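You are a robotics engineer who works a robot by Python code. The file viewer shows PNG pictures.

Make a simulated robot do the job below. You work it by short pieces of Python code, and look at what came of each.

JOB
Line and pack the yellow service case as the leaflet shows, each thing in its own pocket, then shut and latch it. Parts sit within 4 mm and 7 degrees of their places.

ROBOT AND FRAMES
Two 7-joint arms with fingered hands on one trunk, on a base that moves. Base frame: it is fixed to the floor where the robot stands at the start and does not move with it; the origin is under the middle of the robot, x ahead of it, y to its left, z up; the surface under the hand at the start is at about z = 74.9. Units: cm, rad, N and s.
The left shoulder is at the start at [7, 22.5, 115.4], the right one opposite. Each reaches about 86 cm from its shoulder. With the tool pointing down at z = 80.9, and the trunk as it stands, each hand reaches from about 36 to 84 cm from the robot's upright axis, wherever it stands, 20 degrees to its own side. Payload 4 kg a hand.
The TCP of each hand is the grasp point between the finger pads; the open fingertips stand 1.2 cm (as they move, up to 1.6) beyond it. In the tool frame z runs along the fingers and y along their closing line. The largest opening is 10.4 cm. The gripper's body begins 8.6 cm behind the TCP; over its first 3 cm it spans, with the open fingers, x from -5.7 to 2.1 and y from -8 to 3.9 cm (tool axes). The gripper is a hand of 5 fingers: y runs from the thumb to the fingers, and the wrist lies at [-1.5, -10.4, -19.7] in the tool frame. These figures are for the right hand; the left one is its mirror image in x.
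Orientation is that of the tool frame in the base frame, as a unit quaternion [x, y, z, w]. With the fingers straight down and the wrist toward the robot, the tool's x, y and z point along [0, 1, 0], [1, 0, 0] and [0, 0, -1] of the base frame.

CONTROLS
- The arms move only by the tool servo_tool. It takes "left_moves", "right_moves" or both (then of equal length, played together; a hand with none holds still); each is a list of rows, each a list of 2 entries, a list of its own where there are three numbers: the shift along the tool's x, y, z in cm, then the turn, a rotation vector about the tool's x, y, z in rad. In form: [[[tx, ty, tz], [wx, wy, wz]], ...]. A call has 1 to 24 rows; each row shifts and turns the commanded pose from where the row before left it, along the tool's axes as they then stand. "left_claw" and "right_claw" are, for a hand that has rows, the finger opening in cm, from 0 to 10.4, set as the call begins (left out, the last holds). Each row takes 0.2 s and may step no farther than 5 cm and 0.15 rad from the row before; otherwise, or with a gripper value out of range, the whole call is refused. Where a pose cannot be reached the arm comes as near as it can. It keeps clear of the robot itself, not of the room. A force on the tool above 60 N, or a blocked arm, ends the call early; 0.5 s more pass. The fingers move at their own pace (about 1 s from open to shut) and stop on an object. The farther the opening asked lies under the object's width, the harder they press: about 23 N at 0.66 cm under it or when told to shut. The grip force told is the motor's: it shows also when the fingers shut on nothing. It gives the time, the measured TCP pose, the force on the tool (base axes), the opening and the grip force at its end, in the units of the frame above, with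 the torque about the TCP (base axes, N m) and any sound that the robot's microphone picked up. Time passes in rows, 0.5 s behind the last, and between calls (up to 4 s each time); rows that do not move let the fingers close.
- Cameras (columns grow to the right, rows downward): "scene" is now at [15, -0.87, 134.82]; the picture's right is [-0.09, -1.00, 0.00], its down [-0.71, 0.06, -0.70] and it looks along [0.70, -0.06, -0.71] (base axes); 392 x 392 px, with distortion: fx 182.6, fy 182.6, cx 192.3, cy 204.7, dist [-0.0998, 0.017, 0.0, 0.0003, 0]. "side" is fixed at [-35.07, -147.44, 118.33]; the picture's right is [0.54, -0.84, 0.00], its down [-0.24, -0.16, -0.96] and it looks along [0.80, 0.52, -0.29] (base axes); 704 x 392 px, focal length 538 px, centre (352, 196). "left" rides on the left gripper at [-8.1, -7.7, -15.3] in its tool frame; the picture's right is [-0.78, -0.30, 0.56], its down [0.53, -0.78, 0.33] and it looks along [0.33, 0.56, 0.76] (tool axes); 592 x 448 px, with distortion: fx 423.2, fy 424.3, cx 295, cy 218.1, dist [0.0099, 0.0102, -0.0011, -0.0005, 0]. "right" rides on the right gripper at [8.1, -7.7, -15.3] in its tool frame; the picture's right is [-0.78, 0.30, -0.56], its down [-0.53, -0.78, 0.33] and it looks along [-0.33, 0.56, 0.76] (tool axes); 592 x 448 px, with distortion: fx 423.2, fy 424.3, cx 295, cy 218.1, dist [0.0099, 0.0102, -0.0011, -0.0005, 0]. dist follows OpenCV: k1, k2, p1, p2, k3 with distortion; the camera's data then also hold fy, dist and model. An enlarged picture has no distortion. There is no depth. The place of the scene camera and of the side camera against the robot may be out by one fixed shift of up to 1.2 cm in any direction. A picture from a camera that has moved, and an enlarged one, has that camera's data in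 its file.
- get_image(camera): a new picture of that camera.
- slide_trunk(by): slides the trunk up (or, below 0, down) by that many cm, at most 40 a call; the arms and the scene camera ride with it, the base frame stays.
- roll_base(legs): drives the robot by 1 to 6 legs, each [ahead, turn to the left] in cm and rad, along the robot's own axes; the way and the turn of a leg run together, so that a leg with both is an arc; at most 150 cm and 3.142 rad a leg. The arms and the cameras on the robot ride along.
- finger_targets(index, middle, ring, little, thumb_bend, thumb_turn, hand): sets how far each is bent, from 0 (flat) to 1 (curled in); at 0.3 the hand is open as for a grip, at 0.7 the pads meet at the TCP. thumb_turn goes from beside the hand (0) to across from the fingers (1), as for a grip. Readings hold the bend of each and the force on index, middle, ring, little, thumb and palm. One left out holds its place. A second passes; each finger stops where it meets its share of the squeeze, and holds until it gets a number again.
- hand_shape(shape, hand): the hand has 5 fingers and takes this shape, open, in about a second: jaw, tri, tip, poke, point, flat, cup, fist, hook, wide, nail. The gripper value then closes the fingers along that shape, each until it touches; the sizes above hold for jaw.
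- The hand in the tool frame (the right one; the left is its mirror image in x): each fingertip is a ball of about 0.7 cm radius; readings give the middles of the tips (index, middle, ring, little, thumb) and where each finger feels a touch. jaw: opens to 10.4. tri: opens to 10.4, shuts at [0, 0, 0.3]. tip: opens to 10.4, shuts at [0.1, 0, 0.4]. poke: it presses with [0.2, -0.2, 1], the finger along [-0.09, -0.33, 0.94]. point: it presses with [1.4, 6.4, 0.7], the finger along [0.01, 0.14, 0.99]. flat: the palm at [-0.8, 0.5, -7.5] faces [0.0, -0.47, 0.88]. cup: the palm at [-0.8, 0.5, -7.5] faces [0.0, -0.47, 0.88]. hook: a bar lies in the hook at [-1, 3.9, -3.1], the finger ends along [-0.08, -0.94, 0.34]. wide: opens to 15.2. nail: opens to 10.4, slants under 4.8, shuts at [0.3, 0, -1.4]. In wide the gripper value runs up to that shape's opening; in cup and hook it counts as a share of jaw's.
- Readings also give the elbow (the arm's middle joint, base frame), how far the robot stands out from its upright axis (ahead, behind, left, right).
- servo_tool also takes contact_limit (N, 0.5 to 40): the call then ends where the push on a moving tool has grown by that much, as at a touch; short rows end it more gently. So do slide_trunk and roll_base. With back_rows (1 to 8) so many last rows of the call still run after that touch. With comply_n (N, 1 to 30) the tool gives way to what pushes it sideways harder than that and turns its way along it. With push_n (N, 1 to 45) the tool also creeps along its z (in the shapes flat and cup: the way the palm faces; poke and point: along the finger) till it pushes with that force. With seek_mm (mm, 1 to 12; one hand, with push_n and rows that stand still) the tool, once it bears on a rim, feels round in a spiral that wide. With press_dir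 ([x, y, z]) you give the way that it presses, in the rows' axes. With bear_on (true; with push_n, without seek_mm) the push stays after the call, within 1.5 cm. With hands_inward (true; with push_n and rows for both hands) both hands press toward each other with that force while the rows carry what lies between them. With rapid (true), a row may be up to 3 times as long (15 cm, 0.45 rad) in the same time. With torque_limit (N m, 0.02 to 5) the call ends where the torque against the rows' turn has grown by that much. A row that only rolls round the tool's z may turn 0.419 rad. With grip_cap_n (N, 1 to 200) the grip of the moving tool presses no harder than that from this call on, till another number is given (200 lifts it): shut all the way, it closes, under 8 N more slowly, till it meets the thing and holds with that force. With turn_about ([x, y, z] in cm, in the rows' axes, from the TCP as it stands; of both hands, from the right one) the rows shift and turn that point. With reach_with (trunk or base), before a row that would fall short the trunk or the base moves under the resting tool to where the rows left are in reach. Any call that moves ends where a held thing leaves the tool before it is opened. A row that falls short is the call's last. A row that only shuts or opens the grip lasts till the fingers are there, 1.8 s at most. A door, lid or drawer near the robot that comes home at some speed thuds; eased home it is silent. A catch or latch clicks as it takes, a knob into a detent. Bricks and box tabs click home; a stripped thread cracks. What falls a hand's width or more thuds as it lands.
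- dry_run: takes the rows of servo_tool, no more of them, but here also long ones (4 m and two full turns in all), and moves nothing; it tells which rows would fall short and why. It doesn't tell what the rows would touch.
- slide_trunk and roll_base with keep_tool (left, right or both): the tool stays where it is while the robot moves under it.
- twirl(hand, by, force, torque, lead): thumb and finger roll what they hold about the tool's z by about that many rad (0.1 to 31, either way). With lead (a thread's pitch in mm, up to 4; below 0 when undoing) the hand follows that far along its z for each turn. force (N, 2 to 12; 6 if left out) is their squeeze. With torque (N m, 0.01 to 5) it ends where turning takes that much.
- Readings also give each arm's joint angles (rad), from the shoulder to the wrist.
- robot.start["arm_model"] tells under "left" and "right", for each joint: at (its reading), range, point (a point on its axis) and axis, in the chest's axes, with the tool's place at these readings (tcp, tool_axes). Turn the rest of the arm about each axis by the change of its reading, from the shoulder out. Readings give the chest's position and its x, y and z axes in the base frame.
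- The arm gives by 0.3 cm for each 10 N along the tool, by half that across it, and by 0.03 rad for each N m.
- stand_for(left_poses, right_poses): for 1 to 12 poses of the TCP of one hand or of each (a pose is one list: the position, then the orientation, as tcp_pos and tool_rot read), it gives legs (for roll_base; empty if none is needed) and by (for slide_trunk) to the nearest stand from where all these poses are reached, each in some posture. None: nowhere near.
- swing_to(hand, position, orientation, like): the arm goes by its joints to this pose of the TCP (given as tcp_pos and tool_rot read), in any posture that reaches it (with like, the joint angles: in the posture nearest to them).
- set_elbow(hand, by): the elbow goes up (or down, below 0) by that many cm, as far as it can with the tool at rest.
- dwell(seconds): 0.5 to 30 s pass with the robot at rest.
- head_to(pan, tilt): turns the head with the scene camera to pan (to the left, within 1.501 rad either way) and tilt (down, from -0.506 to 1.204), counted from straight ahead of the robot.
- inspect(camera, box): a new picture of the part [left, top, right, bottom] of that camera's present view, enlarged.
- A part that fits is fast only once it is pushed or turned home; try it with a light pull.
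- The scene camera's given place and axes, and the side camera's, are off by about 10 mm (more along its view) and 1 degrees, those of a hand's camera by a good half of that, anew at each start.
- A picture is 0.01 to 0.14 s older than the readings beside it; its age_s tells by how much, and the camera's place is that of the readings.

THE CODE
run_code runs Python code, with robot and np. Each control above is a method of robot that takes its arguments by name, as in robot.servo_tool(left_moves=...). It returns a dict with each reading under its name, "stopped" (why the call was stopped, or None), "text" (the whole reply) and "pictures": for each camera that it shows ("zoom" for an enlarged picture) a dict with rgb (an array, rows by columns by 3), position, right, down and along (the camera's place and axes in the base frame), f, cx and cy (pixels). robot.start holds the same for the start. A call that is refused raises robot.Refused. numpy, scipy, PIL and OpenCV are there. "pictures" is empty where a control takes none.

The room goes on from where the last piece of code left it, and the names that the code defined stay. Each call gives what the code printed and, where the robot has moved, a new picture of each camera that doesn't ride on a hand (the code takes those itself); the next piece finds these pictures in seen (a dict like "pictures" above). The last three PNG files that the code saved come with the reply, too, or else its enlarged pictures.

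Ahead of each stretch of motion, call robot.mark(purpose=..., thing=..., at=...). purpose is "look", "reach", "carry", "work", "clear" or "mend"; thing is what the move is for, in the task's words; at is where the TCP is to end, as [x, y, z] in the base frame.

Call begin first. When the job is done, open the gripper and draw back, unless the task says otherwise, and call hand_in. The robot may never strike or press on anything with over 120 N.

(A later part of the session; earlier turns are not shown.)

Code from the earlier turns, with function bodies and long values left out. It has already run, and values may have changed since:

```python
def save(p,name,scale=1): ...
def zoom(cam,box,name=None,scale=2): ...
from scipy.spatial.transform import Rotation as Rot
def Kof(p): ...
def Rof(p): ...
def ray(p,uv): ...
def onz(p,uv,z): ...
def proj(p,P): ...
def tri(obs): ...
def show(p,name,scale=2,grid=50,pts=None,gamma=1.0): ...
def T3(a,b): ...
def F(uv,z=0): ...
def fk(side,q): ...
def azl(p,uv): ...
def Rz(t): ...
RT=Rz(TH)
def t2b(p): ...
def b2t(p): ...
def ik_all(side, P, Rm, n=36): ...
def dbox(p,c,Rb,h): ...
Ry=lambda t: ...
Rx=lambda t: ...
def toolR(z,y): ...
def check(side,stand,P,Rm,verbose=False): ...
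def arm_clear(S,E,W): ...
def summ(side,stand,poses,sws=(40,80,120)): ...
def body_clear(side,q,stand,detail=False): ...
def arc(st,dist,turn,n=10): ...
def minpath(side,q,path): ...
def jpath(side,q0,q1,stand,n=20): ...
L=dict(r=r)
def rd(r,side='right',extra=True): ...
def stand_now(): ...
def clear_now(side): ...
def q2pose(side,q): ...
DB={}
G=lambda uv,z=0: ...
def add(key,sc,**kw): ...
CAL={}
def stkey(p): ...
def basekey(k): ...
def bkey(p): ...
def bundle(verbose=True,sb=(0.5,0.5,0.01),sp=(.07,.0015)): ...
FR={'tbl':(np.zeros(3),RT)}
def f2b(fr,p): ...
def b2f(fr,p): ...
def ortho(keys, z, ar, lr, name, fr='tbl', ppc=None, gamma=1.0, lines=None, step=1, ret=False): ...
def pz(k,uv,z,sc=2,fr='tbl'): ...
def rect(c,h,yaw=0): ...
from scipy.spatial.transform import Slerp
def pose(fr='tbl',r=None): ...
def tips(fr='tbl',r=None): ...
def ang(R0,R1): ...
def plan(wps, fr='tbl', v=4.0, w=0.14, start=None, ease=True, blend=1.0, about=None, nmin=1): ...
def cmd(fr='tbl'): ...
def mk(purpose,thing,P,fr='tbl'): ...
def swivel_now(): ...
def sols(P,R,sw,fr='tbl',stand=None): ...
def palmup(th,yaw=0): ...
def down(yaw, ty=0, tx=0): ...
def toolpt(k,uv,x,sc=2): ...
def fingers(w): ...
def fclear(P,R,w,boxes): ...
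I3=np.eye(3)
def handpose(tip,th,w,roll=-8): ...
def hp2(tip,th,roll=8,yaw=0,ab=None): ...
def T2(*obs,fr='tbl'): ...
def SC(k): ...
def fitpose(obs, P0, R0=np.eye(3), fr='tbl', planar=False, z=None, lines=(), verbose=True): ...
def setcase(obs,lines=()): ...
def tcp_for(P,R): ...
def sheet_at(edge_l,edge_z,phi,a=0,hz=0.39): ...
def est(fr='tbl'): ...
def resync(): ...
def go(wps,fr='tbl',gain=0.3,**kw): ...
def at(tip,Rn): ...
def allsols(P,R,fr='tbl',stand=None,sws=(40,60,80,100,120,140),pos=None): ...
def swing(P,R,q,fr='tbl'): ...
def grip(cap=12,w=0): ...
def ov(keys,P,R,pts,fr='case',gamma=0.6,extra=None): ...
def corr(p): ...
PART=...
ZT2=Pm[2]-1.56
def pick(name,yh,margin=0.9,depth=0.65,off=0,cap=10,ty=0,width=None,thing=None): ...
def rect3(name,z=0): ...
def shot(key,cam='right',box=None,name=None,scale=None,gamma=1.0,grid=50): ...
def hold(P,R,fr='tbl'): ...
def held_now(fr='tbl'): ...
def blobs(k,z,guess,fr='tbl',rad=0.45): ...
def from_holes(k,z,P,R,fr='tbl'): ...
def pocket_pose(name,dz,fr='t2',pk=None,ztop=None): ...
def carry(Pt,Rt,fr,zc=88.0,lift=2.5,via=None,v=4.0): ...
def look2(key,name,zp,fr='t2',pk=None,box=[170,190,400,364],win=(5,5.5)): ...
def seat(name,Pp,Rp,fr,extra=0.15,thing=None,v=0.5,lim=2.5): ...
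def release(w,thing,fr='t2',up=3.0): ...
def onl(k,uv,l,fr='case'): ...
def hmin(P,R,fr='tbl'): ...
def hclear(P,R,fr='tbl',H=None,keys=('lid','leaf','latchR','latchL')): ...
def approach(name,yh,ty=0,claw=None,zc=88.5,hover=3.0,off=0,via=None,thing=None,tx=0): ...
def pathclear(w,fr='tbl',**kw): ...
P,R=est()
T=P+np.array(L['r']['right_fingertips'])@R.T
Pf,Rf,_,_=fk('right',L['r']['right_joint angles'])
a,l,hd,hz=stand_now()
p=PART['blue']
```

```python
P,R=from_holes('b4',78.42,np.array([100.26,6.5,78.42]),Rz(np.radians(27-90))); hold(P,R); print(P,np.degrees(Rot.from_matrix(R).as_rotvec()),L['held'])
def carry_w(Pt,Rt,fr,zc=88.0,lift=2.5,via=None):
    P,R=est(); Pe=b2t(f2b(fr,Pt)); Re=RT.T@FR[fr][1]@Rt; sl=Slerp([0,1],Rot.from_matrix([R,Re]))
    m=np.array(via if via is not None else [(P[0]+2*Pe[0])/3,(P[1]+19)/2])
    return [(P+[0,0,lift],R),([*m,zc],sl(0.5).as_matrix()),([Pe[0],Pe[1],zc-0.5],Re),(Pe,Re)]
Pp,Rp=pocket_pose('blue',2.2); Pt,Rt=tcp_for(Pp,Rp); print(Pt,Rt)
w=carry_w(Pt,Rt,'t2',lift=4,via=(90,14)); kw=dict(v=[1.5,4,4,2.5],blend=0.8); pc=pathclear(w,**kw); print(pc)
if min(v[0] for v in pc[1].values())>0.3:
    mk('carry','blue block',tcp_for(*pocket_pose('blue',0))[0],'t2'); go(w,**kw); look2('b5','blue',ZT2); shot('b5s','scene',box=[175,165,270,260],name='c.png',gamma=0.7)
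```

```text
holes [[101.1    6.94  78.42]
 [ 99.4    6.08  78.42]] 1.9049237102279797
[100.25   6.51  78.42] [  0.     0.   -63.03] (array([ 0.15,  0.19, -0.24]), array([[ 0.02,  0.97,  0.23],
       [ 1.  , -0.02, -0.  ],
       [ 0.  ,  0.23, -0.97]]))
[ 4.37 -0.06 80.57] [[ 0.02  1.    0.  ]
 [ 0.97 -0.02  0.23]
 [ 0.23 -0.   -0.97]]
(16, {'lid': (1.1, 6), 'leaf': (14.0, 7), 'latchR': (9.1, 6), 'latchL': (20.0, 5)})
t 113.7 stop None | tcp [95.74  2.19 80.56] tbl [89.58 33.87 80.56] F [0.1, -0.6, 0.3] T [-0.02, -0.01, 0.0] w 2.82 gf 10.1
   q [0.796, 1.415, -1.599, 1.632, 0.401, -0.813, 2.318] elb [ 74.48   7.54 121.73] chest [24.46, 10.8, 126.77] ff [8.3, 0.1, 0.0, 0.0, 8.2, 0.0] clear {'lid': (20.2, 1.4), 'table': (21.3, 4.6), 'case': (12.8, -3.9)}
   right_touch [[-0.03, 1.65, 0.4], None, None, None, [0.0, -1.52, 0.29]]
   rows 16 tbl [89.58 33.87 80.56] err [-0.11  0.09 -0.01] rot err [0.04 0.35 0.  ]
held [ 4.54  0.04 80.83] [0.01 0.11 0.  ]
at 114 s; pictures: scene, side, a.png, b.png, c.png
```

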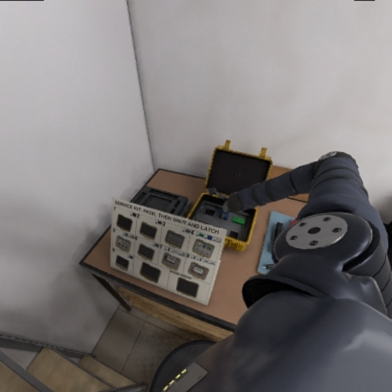

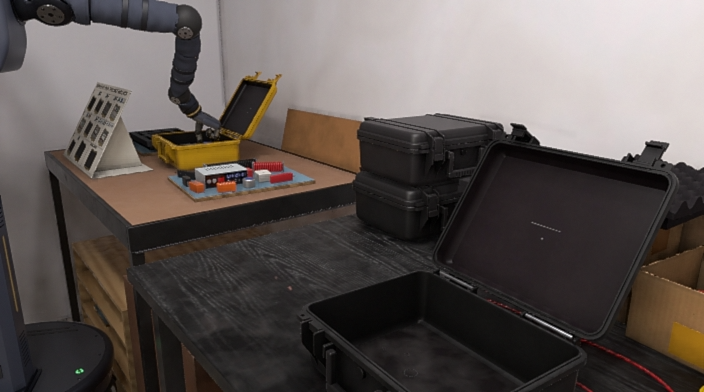

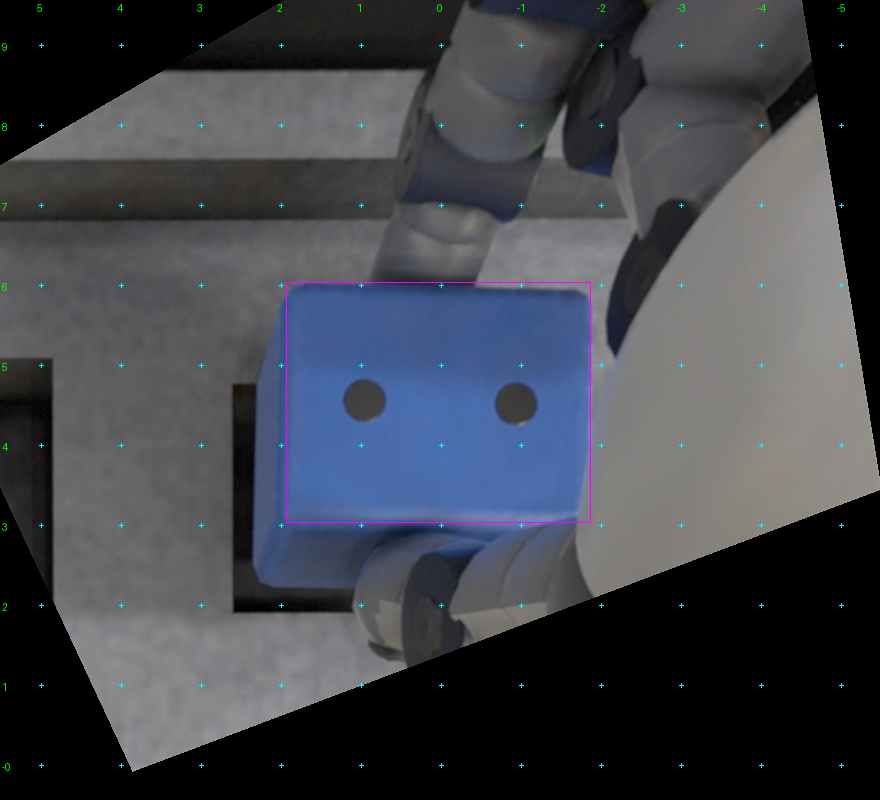

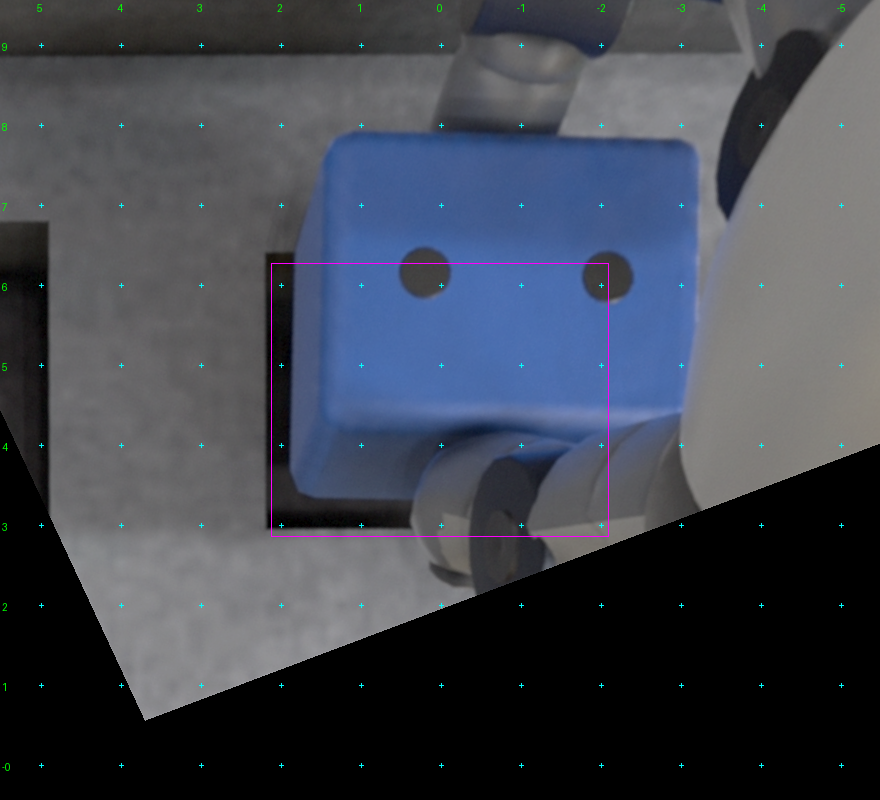

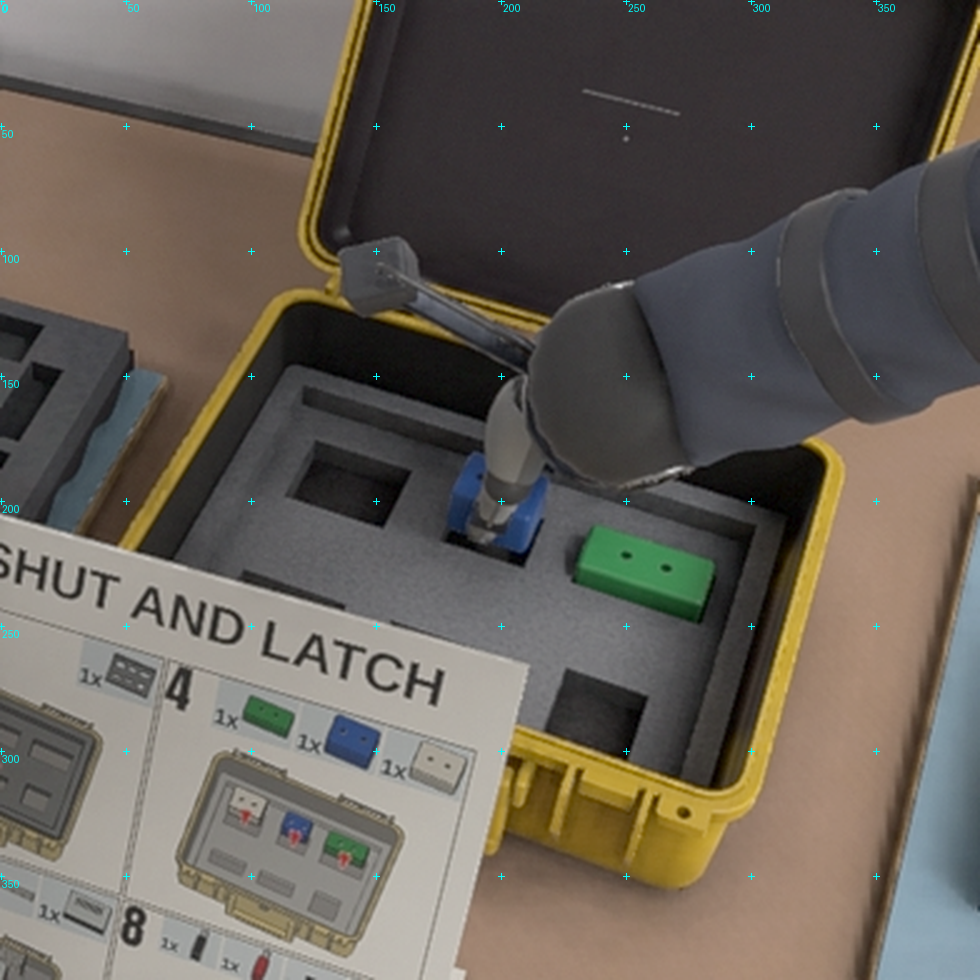

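```python
P,R=held_now('t2'); P2,R2=from_holes('b5',P[2],P,R,'t2'); hold(P2,R2,'t2')
Pp,Rp=pocket_pose('blue',0); Pp=Pp+[0.09,0.08,0]
r=seat('blue',Pp,Rp,'t2'); look2('b6','blue',ZT2)
```

```text
holes [[ 4.56  0.96 80.83]
 [ 4.52 -0.93 80.83]] 1.8963220855604543
t 115.2 stop stopped in row 5 (right hand): the force on the tool changed by as much as was asked; the commanded pose now lies on the row's line, as far along as the tool got | tcp [96.05  2.23 79.29] tbl [89.86 34.01 79.29] F [0.4, 0.8, -0.3] T [-0.04, 0.03, 0.01] w 2.8 gf 9.8
   q [0.855, 1.388, -1.695, 1.588, 0.368, -0.77, 2.353] elb [ 74.59   8.24 121.21] chest [24.52, 10.74, 126.6] ff [8.5, 0.0, 0.0, 0.1, 8.5, 0.0] clear {'lid': (19.0, 1.0), 'table': (19.9, 3.3), 'case': (11.4, -5.2)}
   right_touch [[-0.01, 1.71, 0.36], None, None, None, [-0.05, -1.54, 0.28]]
   rows 6 t2 [ 4.53  0.18 79.29] err [0.07 0.14 1.07] rot err [0.27 0.08 0.03]
   short by [0.07 0.13 0.92] [8.5, 0.0, 0.0, 0.1, 8.5, 0.0]
held [ 4.73  0.23 79.56] [0.27 0.08 0.03]
at 115 s; pictures: scene, side, a.png, b.png
```

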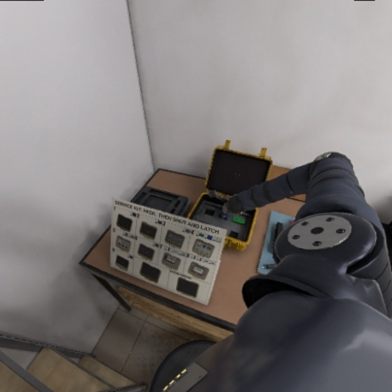

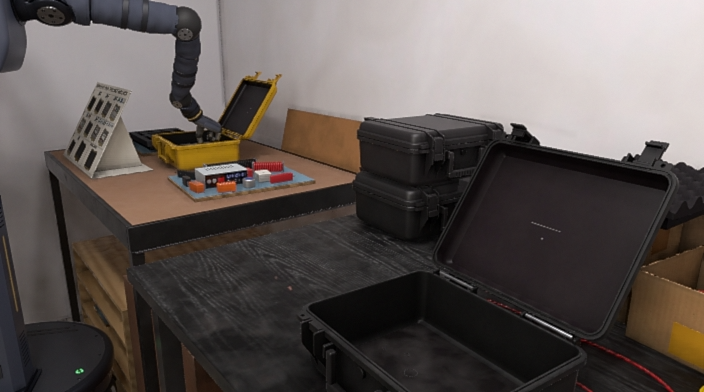

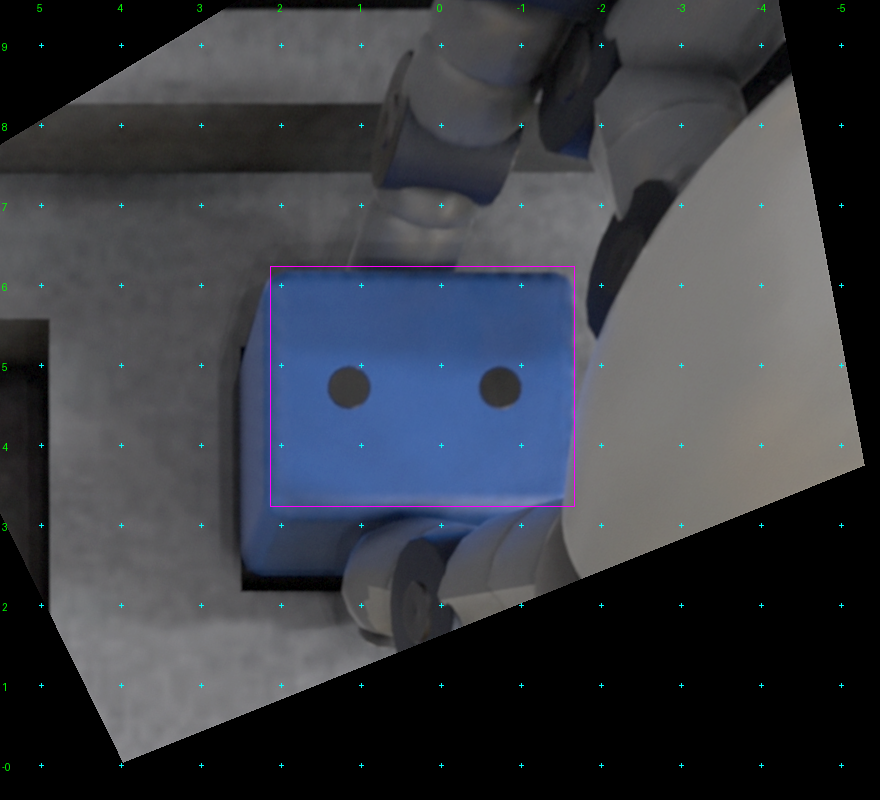

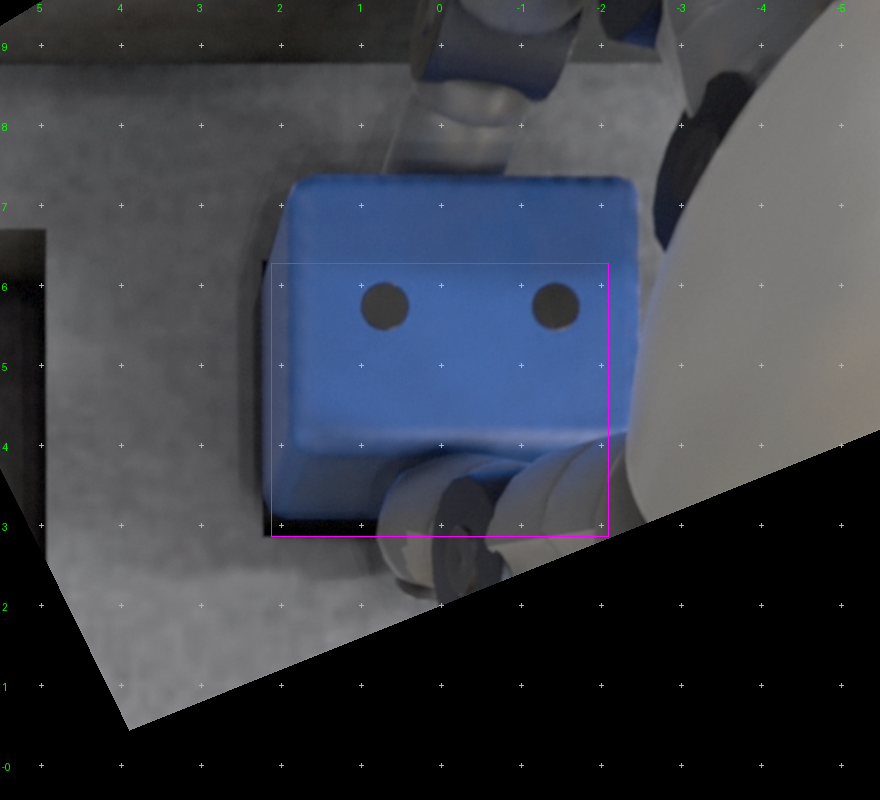

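```python
Pp=np.array([4.57,0.12,ZT2+1.27]); Pt,Rt=tcp_for(Pp,I3); P,R=est('t2')
r=go([([Pt[0],Pt[1],P[2]-0.15],Rt),(Pt-[0,0,0.1],Rt)],fr='t2',v=[0.25,0.45],contact_limit=3.5,blend=0.2); print(held_now('t2')[0]-Pp); look2('b7','blue',ZT2)
```

```text
t 116.6 stop stopped in row 4 (right hand): the force on the tool changed by as much as was asked; the commanded pose now lies on the row's line, as far along as the tool got | tcp [95.96  2.13 78.88] tbl [89.8  33.88 78.88] F [0.5, 0.0, 0.1] T [-0.02, 0.05, 0.0] w 2.79 gf 9.6
   q [0.843, 1.377, -1.695, 1.574, 0.363, -0.77, 2.358] elb [ 74.54   8.61 120.84] chest [24.5, 10.73, 126.6] ff [8.5, 0.1, 0.0, 0.0, 9.4, 0.0] clear {'lid': (18.7, 0.9), 'table': (19.3, 2.7), 'case': (10.8, -4.8)}
   right_touch [[-0.04, 1.73, 0.38], None, None, None, [-0.03, -1.6, 0.45]]
   rows 4 t2 [ 4.49  0.05 78.88] err [ 0.12 -0.01  0.61] rot err [-0.27 -0.12  0.01]
[ 0.12 -0.01  0.51]
held [ 4.69  0.11 79.15] [-0.27 -0.12  0.01]
at 117 s; pictures: scene, side, a.png, b.png
```

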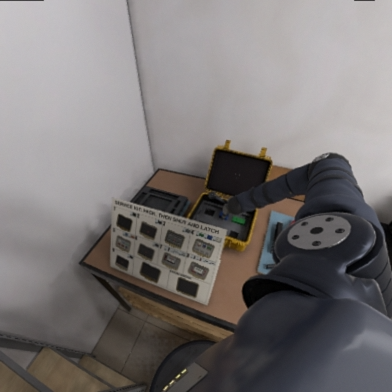

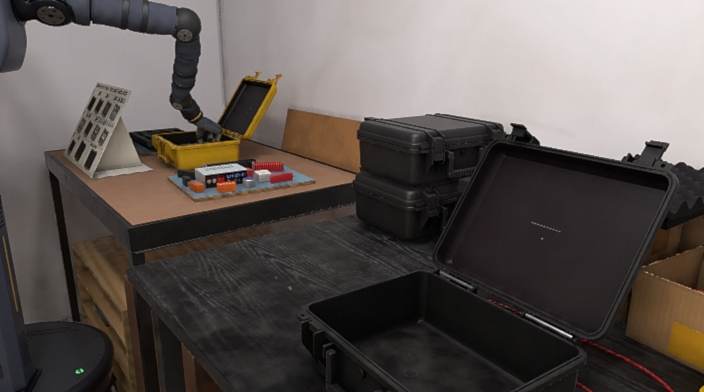

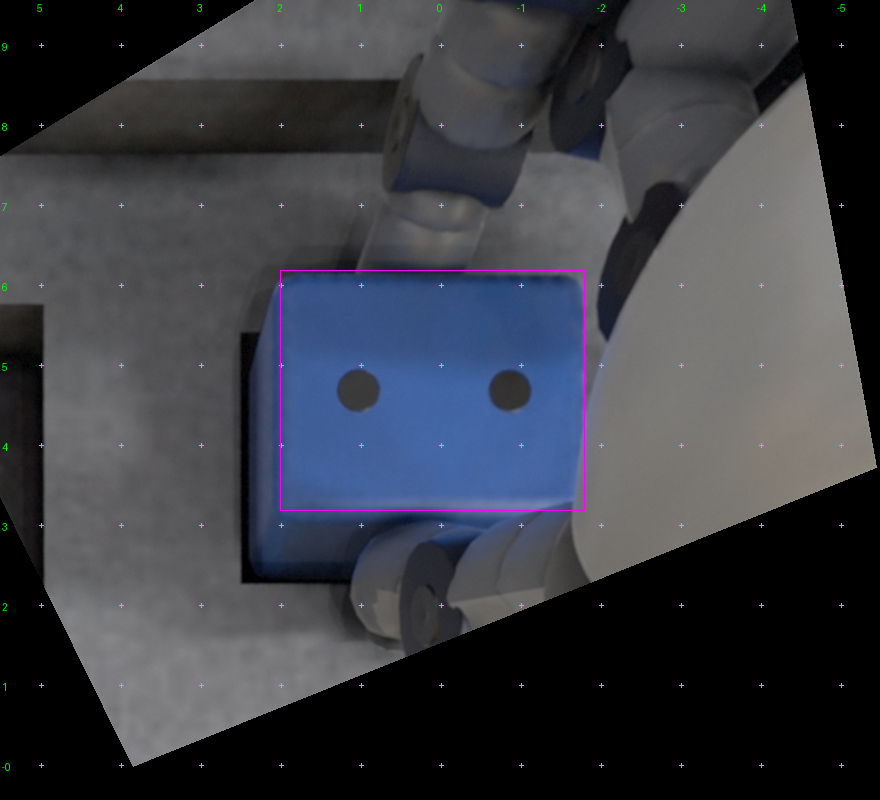

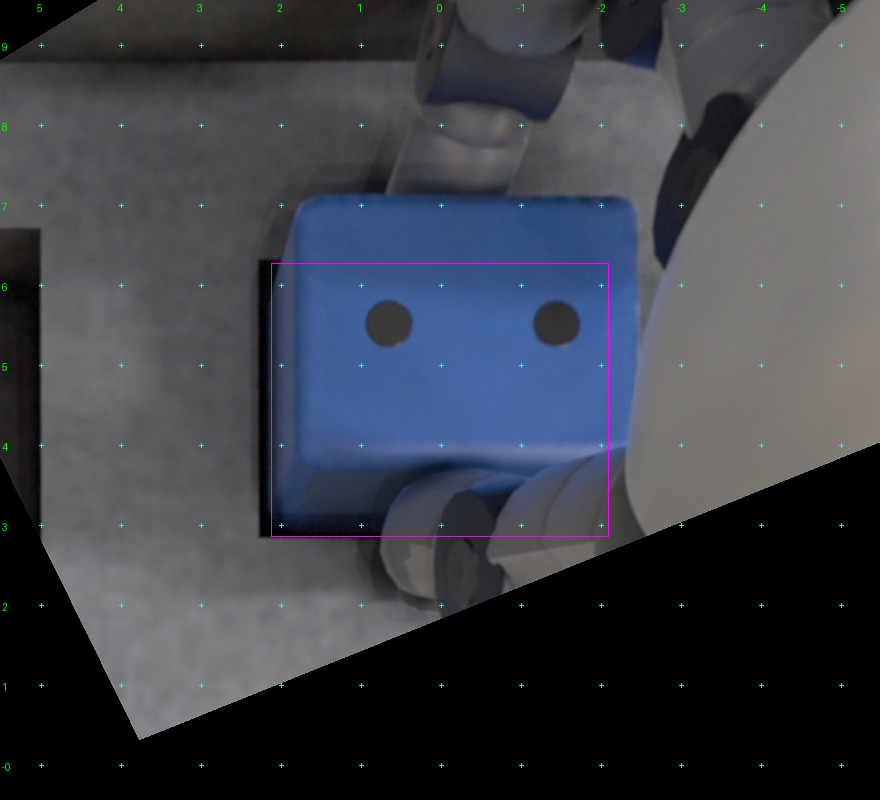

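```python
release(3.6,'blue block',up=3.0)
shot('b8'); print(from_holes('b8',ZT2+1.27,np.array([4.6,0.1,ZT2+1.27]),I3,'t2')[0])
p=PART['white']; w=approach('white',p['hd']-90,0,via=(88,14),hover=4.0); kw=dict(v=[2.5,4,4,2.5],blend=0.8); pc=pathclear(w,**kw); print(pc)
def lookp(key,name,win=5.5,gamma=0.75):
    p=PART[name]; shot(key,name='a.png',gamma=gamma)
    ortho(key,p['top'],(p['c'][0]-win,p['c'][0]+win),(p['c'][1]-win,p['c'][1]+win),'b.png',ppc=440/win,gamma=gamma,lines=[rect(p['c'],np.array([p['L'],p['W']])/2,p['hd'])])
if min(v[0] for v in pc[1].values())>0.3:
    go(w,claw=4.4,**kw); lookp('w1','white'); shot('w1s','scene',box=[175,165,270,260],name='c.png',gamma=0.7)
```

```text
t 118.7 stop None | tcp [95.75  2.09 81.82] tbl [89.62 33.78 81.82] F [0.2, -0.8, -0.6] T [0.02, 0.04, 0.03] w 3.62 gf 0.1
   rows 5 t2 [ 4.31 -0.07 81.82] err [-0.18 -0.12 -0.06] rot err [ 0.03 -0.17  0.08]
holes [[ 4.81  1.05 78.63]
 [ 4.81 -0.85 78.63]] 1.8949780986501301
[ 4.81  0.1  78.63]
(15, {'lid': (1.4, 1), 'leaf': (13.3, 7), 'latchR': (17.2, 5), 'latchL': (20.6, 5)})
t 122.2 stop None | tcp [ 81.52 -36.8   82.63] tbl [89.12 -7.63 82.63] F [0.4, 0.8, -0.5] T [-0.02, -0.02, -0.02] w 4.42 gf 0.0
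   q [1.18, 2.049, -2.41, 1.553, -0.035, -0.326, 2.505] elb [ 64.75  -8.47 130.27] chest [24.56, 10.7, 126.37] ff [0.1, 0.0, 0.0, 0.1, 0.0, 0.1] clear {'table': (24.1, 6.7)}
   rows 15 tbl [89.12 -7.63 82.63] err [-0.15 -0.   -0.12] rot err [ 0.    0.   -0.05]
at 122 s; pictures: scene, side, a.png, b.png, c.png
```

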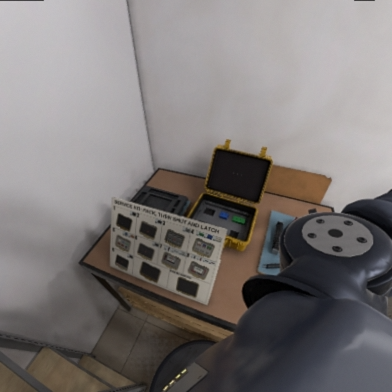

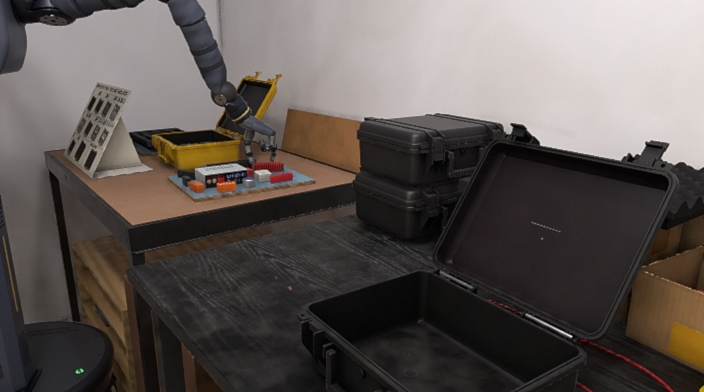

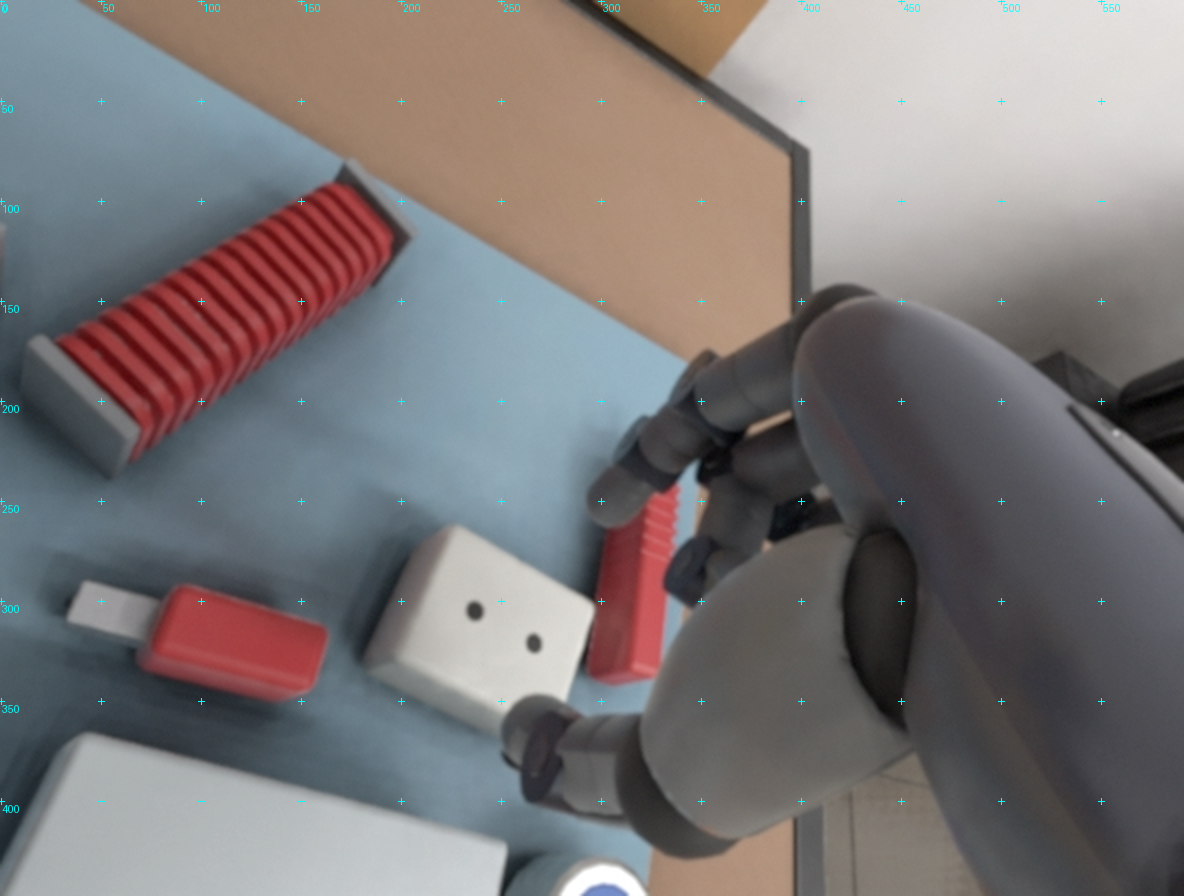

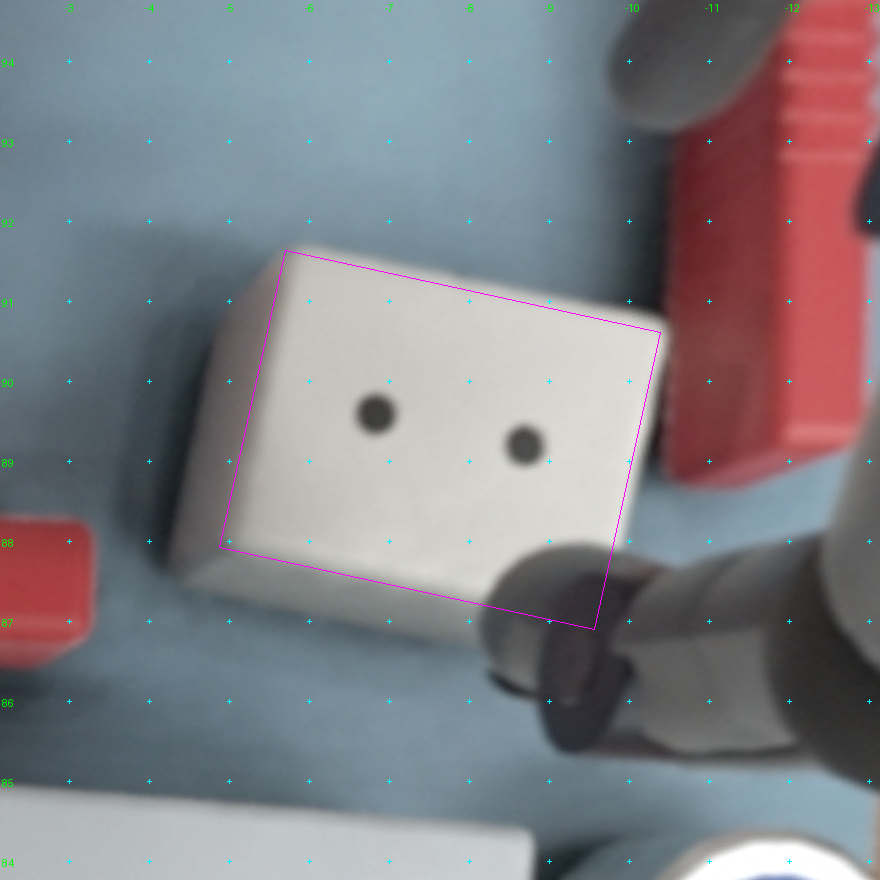

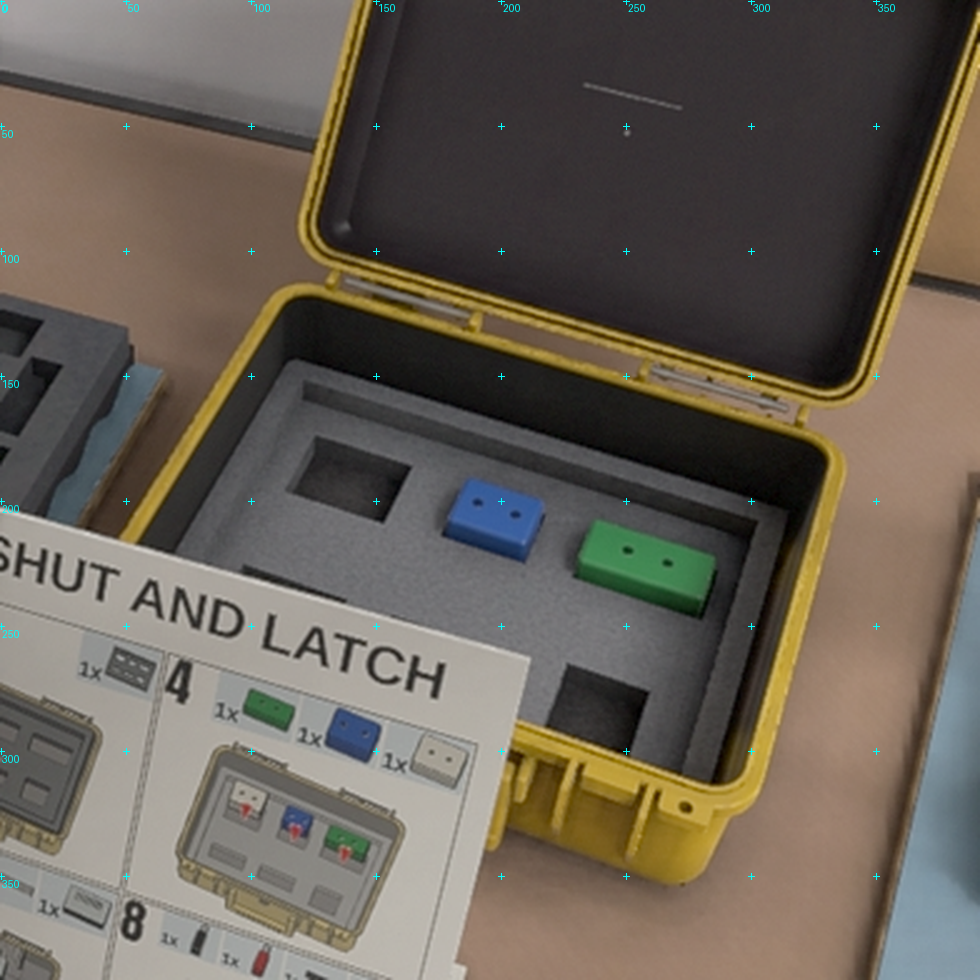

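```python
def remeasure(name,key):
    p=PART[name]; shot(key); P,R=from_holes(key,p['top'],np.array([*p['c'],p['top']]),Rz(np.radians(p['hd']-90)))
    hd=np.degrees(np.arctan2(R[1,1],R[0,1])); d=np.linalg.norm(P[:2]-p['c']); print(name,P,hd,d); return P,R,hd,d
p=PART['white']; p['c']=(89.39,-7.75); P,R,hd,d=remeasure('white','w2')
assert d<0.15
p['c']=tuple(P[:2]); p['hd']=hd
ok=pick('white',hd-90,margin=0.6,depth=0.5)
if ok:
    P,R,hd,d=remeasure('white','w3'); hold(P,R); print(L['held'])
    Pp,Rp=pocket_pose('white',2.2); Pt,Rt=tcp_for(Pp+[0.05,0.08,0],Rp)
    w=carry_w(Pt,Rt,'t2',lift=5,via=(88,15)); kw=dict(v=[1.5,4,4,2.5],blend=0.8); pc=pathclear(w,**kw); print(pc)
    if min(v[0] for v in pc[1].values())>0.3 and abs(L['r']['right_gripper_width']-3.75)<0.35:
        mk('carry','white block',tcp_for(*pocket_pose('white',0))[0],'t2'); go(w,**kw); look2('w5','white',ZT2)
```

```text
holes [[89.59 -6.83 78.42]
 [89.2  -8.69 78.42]] 1.9031037139336595
white [89.39 -7.76 78.42] 78.0290943299643 0.011384959845545729
t 124.8 stop None | tcp [ 81.6  -36.91  78.13] tbl [89.23 -7.71 78.13] F [-0.1, 0.1, -0.1] T [0.02, 0.0, 0.01] w 4.42 gf 0.0
   rows 6 tbl [89.23 -7.71 78.13] err [-0.17  0.05 -0.12] rot err [ 0.    0.   -0.06]
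t 126.1 stop None | tcp [ 81.64 -36.89  78.14] tbl [89.26 -7.68 78.14] F [-0.1, -0.1, -0.4] T [-0.02, 0.0, 0.03] w 3.41 gf 10.6
   q [1.742, 2.26, -2.553, 1.426, 0.41, -0.375, 1.627] elb [ 59.01 -12.97 121.31] chest [24.56, 10.69, 126.41] ff [9.4, 0.0, 0.0, 0.0, 9.3, 0.0] clear {'table': (19.6, 2.2)}
   right_touch [[-0.06, 1.99, 0.4], None, None, None, [-0.02, -2.01, 0.26]]
   tips [[-0.01, 2.29, 0.34], [-0.84, -0.44, -5.25], [-2.44, -0.62, -6.07], [-3.58, -0.66, -6.71], [0.06, -2.59, 0.34]]
holes [[89.64 -6.86 78.42]
 [89.25 -8.73 78.42]] 1.9102476550944678
white [89.44 -7.79 78.42] 78.22225023709501 0.057207447863894055
(array([-0.03,  0.11, -0.21]), array([[ 0.,  1.,  0.],
       [ 1., -0.,  0.],
       [ 0.,  0., -1.]]))
(20, {'lid': (1.1, 1), 'leaf': (14.0, 7), 'latchR': (16.7, 5), 'latchL': (16.9, 5)})
t 130.6 stop None | tcp [98.93  8.81 80.74] tbl [90.39 41.17 80.74] F [-0.4, 0.2, -0.1] T [-0.04, 0.0, 0.0] w 3.39 gf 10.1
   q [1.311, 1.117, -2.079, 1.398, 0.764, -0.977, 2.065] elb [ 75.56  17.97 121.46] chest [24.48, 10.67, 126.72] ff [9.1, 0.0, 0.1, 0.0, 9.1, 0.0] clear {'lid': (20.4, 1.0), 'table': (22.2, 4.8), 'case': (13.7, -3.7), 'stack': (17.9, 9.8)}
   right_touch [[0.01, 1.98, 0.47], None, None, None, [0.01, -2.02, 0.3]]
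   rows 20 tbl [90.39 41.17 80.74] err [ 0.07 -0.25  0.11] rot err [ 0.09 -0.07 -0.2 ]
held [ 4.65  7.51 80.87] [ 0.03 -0.02 -0.06]
at 131 s; pictures: scene, side, a.png, b.png
```

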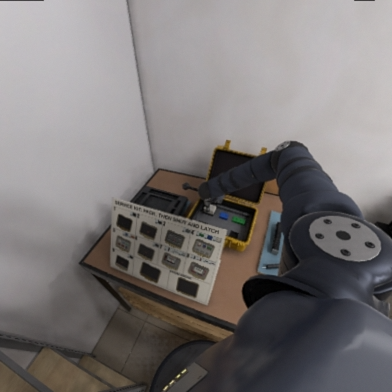

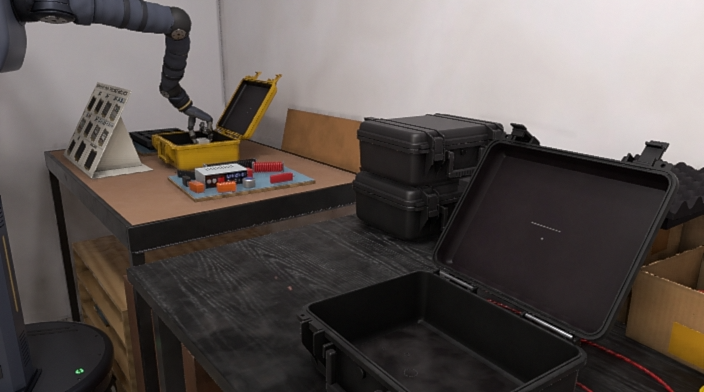

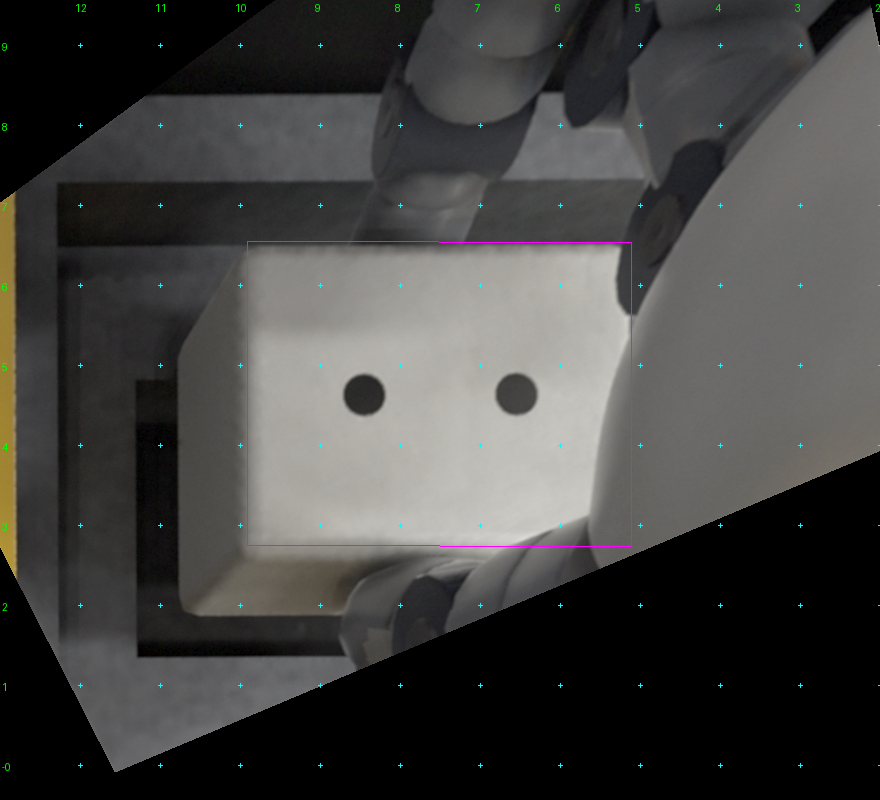

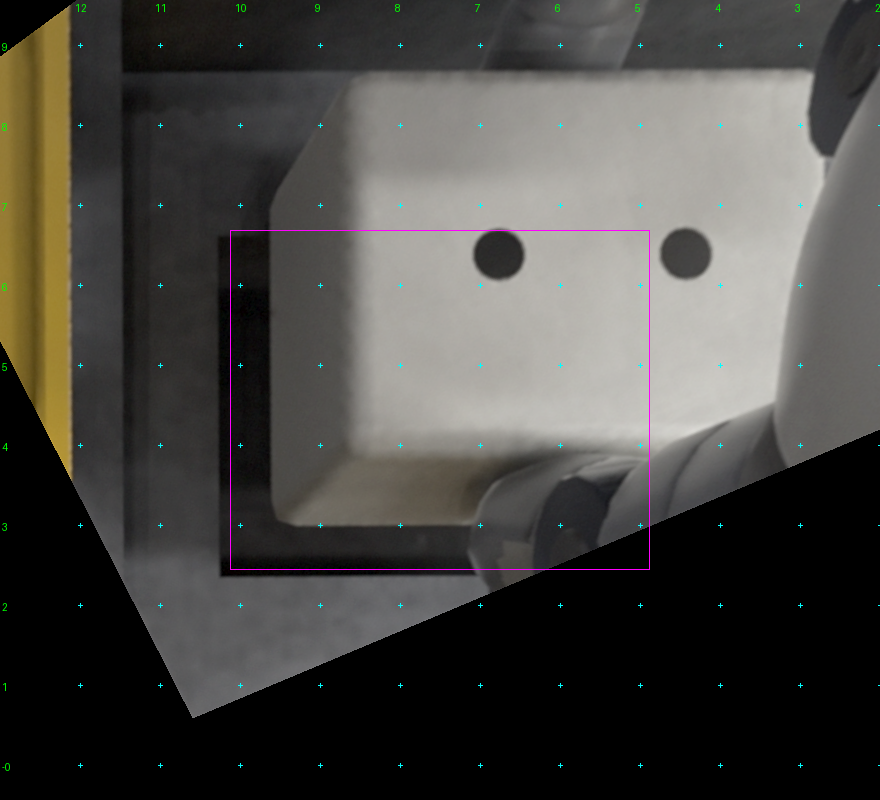

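```python
def lower(Pp,Rp,fr,ztcp=None,lim=3.5,v=0.55,extra=0.1):
    Pt,Rt=tcp_for(Pp,Rp); P,R=est(fr); z=Pt[2]-extra if ztcp is None else ztcp
    r=go([([Pt[0],Pt[1],P[2]-0.45],Rt),([Pt[0],Pt[1],z],Rt)],fr=fr,v=v,contact_limit=lim,blend=0.3); s=held_now(fr)[0]-Pp; print('   short by',s,r['right_finger forces']); return s
s=lower(np.array([4.5,7.62,ZT2+1.27]),I3,'t2',ztcp=78.85)
look2('w6','white',ZT2)
if s[2]<0.7:
    release(4.3,'white block',up=3.0); shot('w7',name='c.png',gamma=0.7); print(from_holes('w7',ZT2+1.27,np.array([4.55,7.55,ZT2+1.27]),I3,'t2')[0])
```

```text
t 132.1 stop None | tcp [98.91  9.12 78.78] tbl [90.26 41.46 78.78] F [0.1, -1.0, -0.5] T [0.0, 0.05, 0.0] w 3.39 gf 9.7
   q [1.264, 1.077, -2.073, 1.349, 0.754, -0.949, 2.094] elb [ 75.14  18.88 120.34] chest [24.48, 10.67, 126.72] ff [9.2, 0.0, 0.0, 0.0, 9.3, 0.1] clear {'lid': (19.5, 1.3), 'table': (20.4, 3.0), 'case': (11.9, -5.1), 'stack': (16.3, 9.0)}
   right_touch [[-0.03, 1.99, 0.37], None, None, None, [0.07, -1.99, 0.33]]
   rows 5 t2 [ 4.46  7.64 78.78] err [ 0.06 -0.01 -0.07] rot err [ 0.1  -0.06 -0.2 ]
   short by [ 0.02 -0.    0.4 ] [9.2, 0.0, 0.0, 0.0, 9.3, 0.1]
held [ 4.52  7.62 79.04] [ 0.03 -0.02 -0.06]
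t 134.2 stop None | tcp [98.87  9.26 81.92] tbl [90.18 41.58 81.92] F [0.5, -0.1, 0.2] T [0.0, 0.0, 0.03] w 4.22 gf 0.0
   rows 5 t2 [ 4.37  7.75 81.92] err [-0.05  0.11  0.09] rot err [ 0.07 -0.04 -0.14]
holes [[ 4.43  8.55 78.63]
 [ 4.44  6.67 78.63]] 1.8783165106119462
[ 4.44  7.61 78.63]
at 134 s; pictures: scene, side, a.png, b.png, c.png
```

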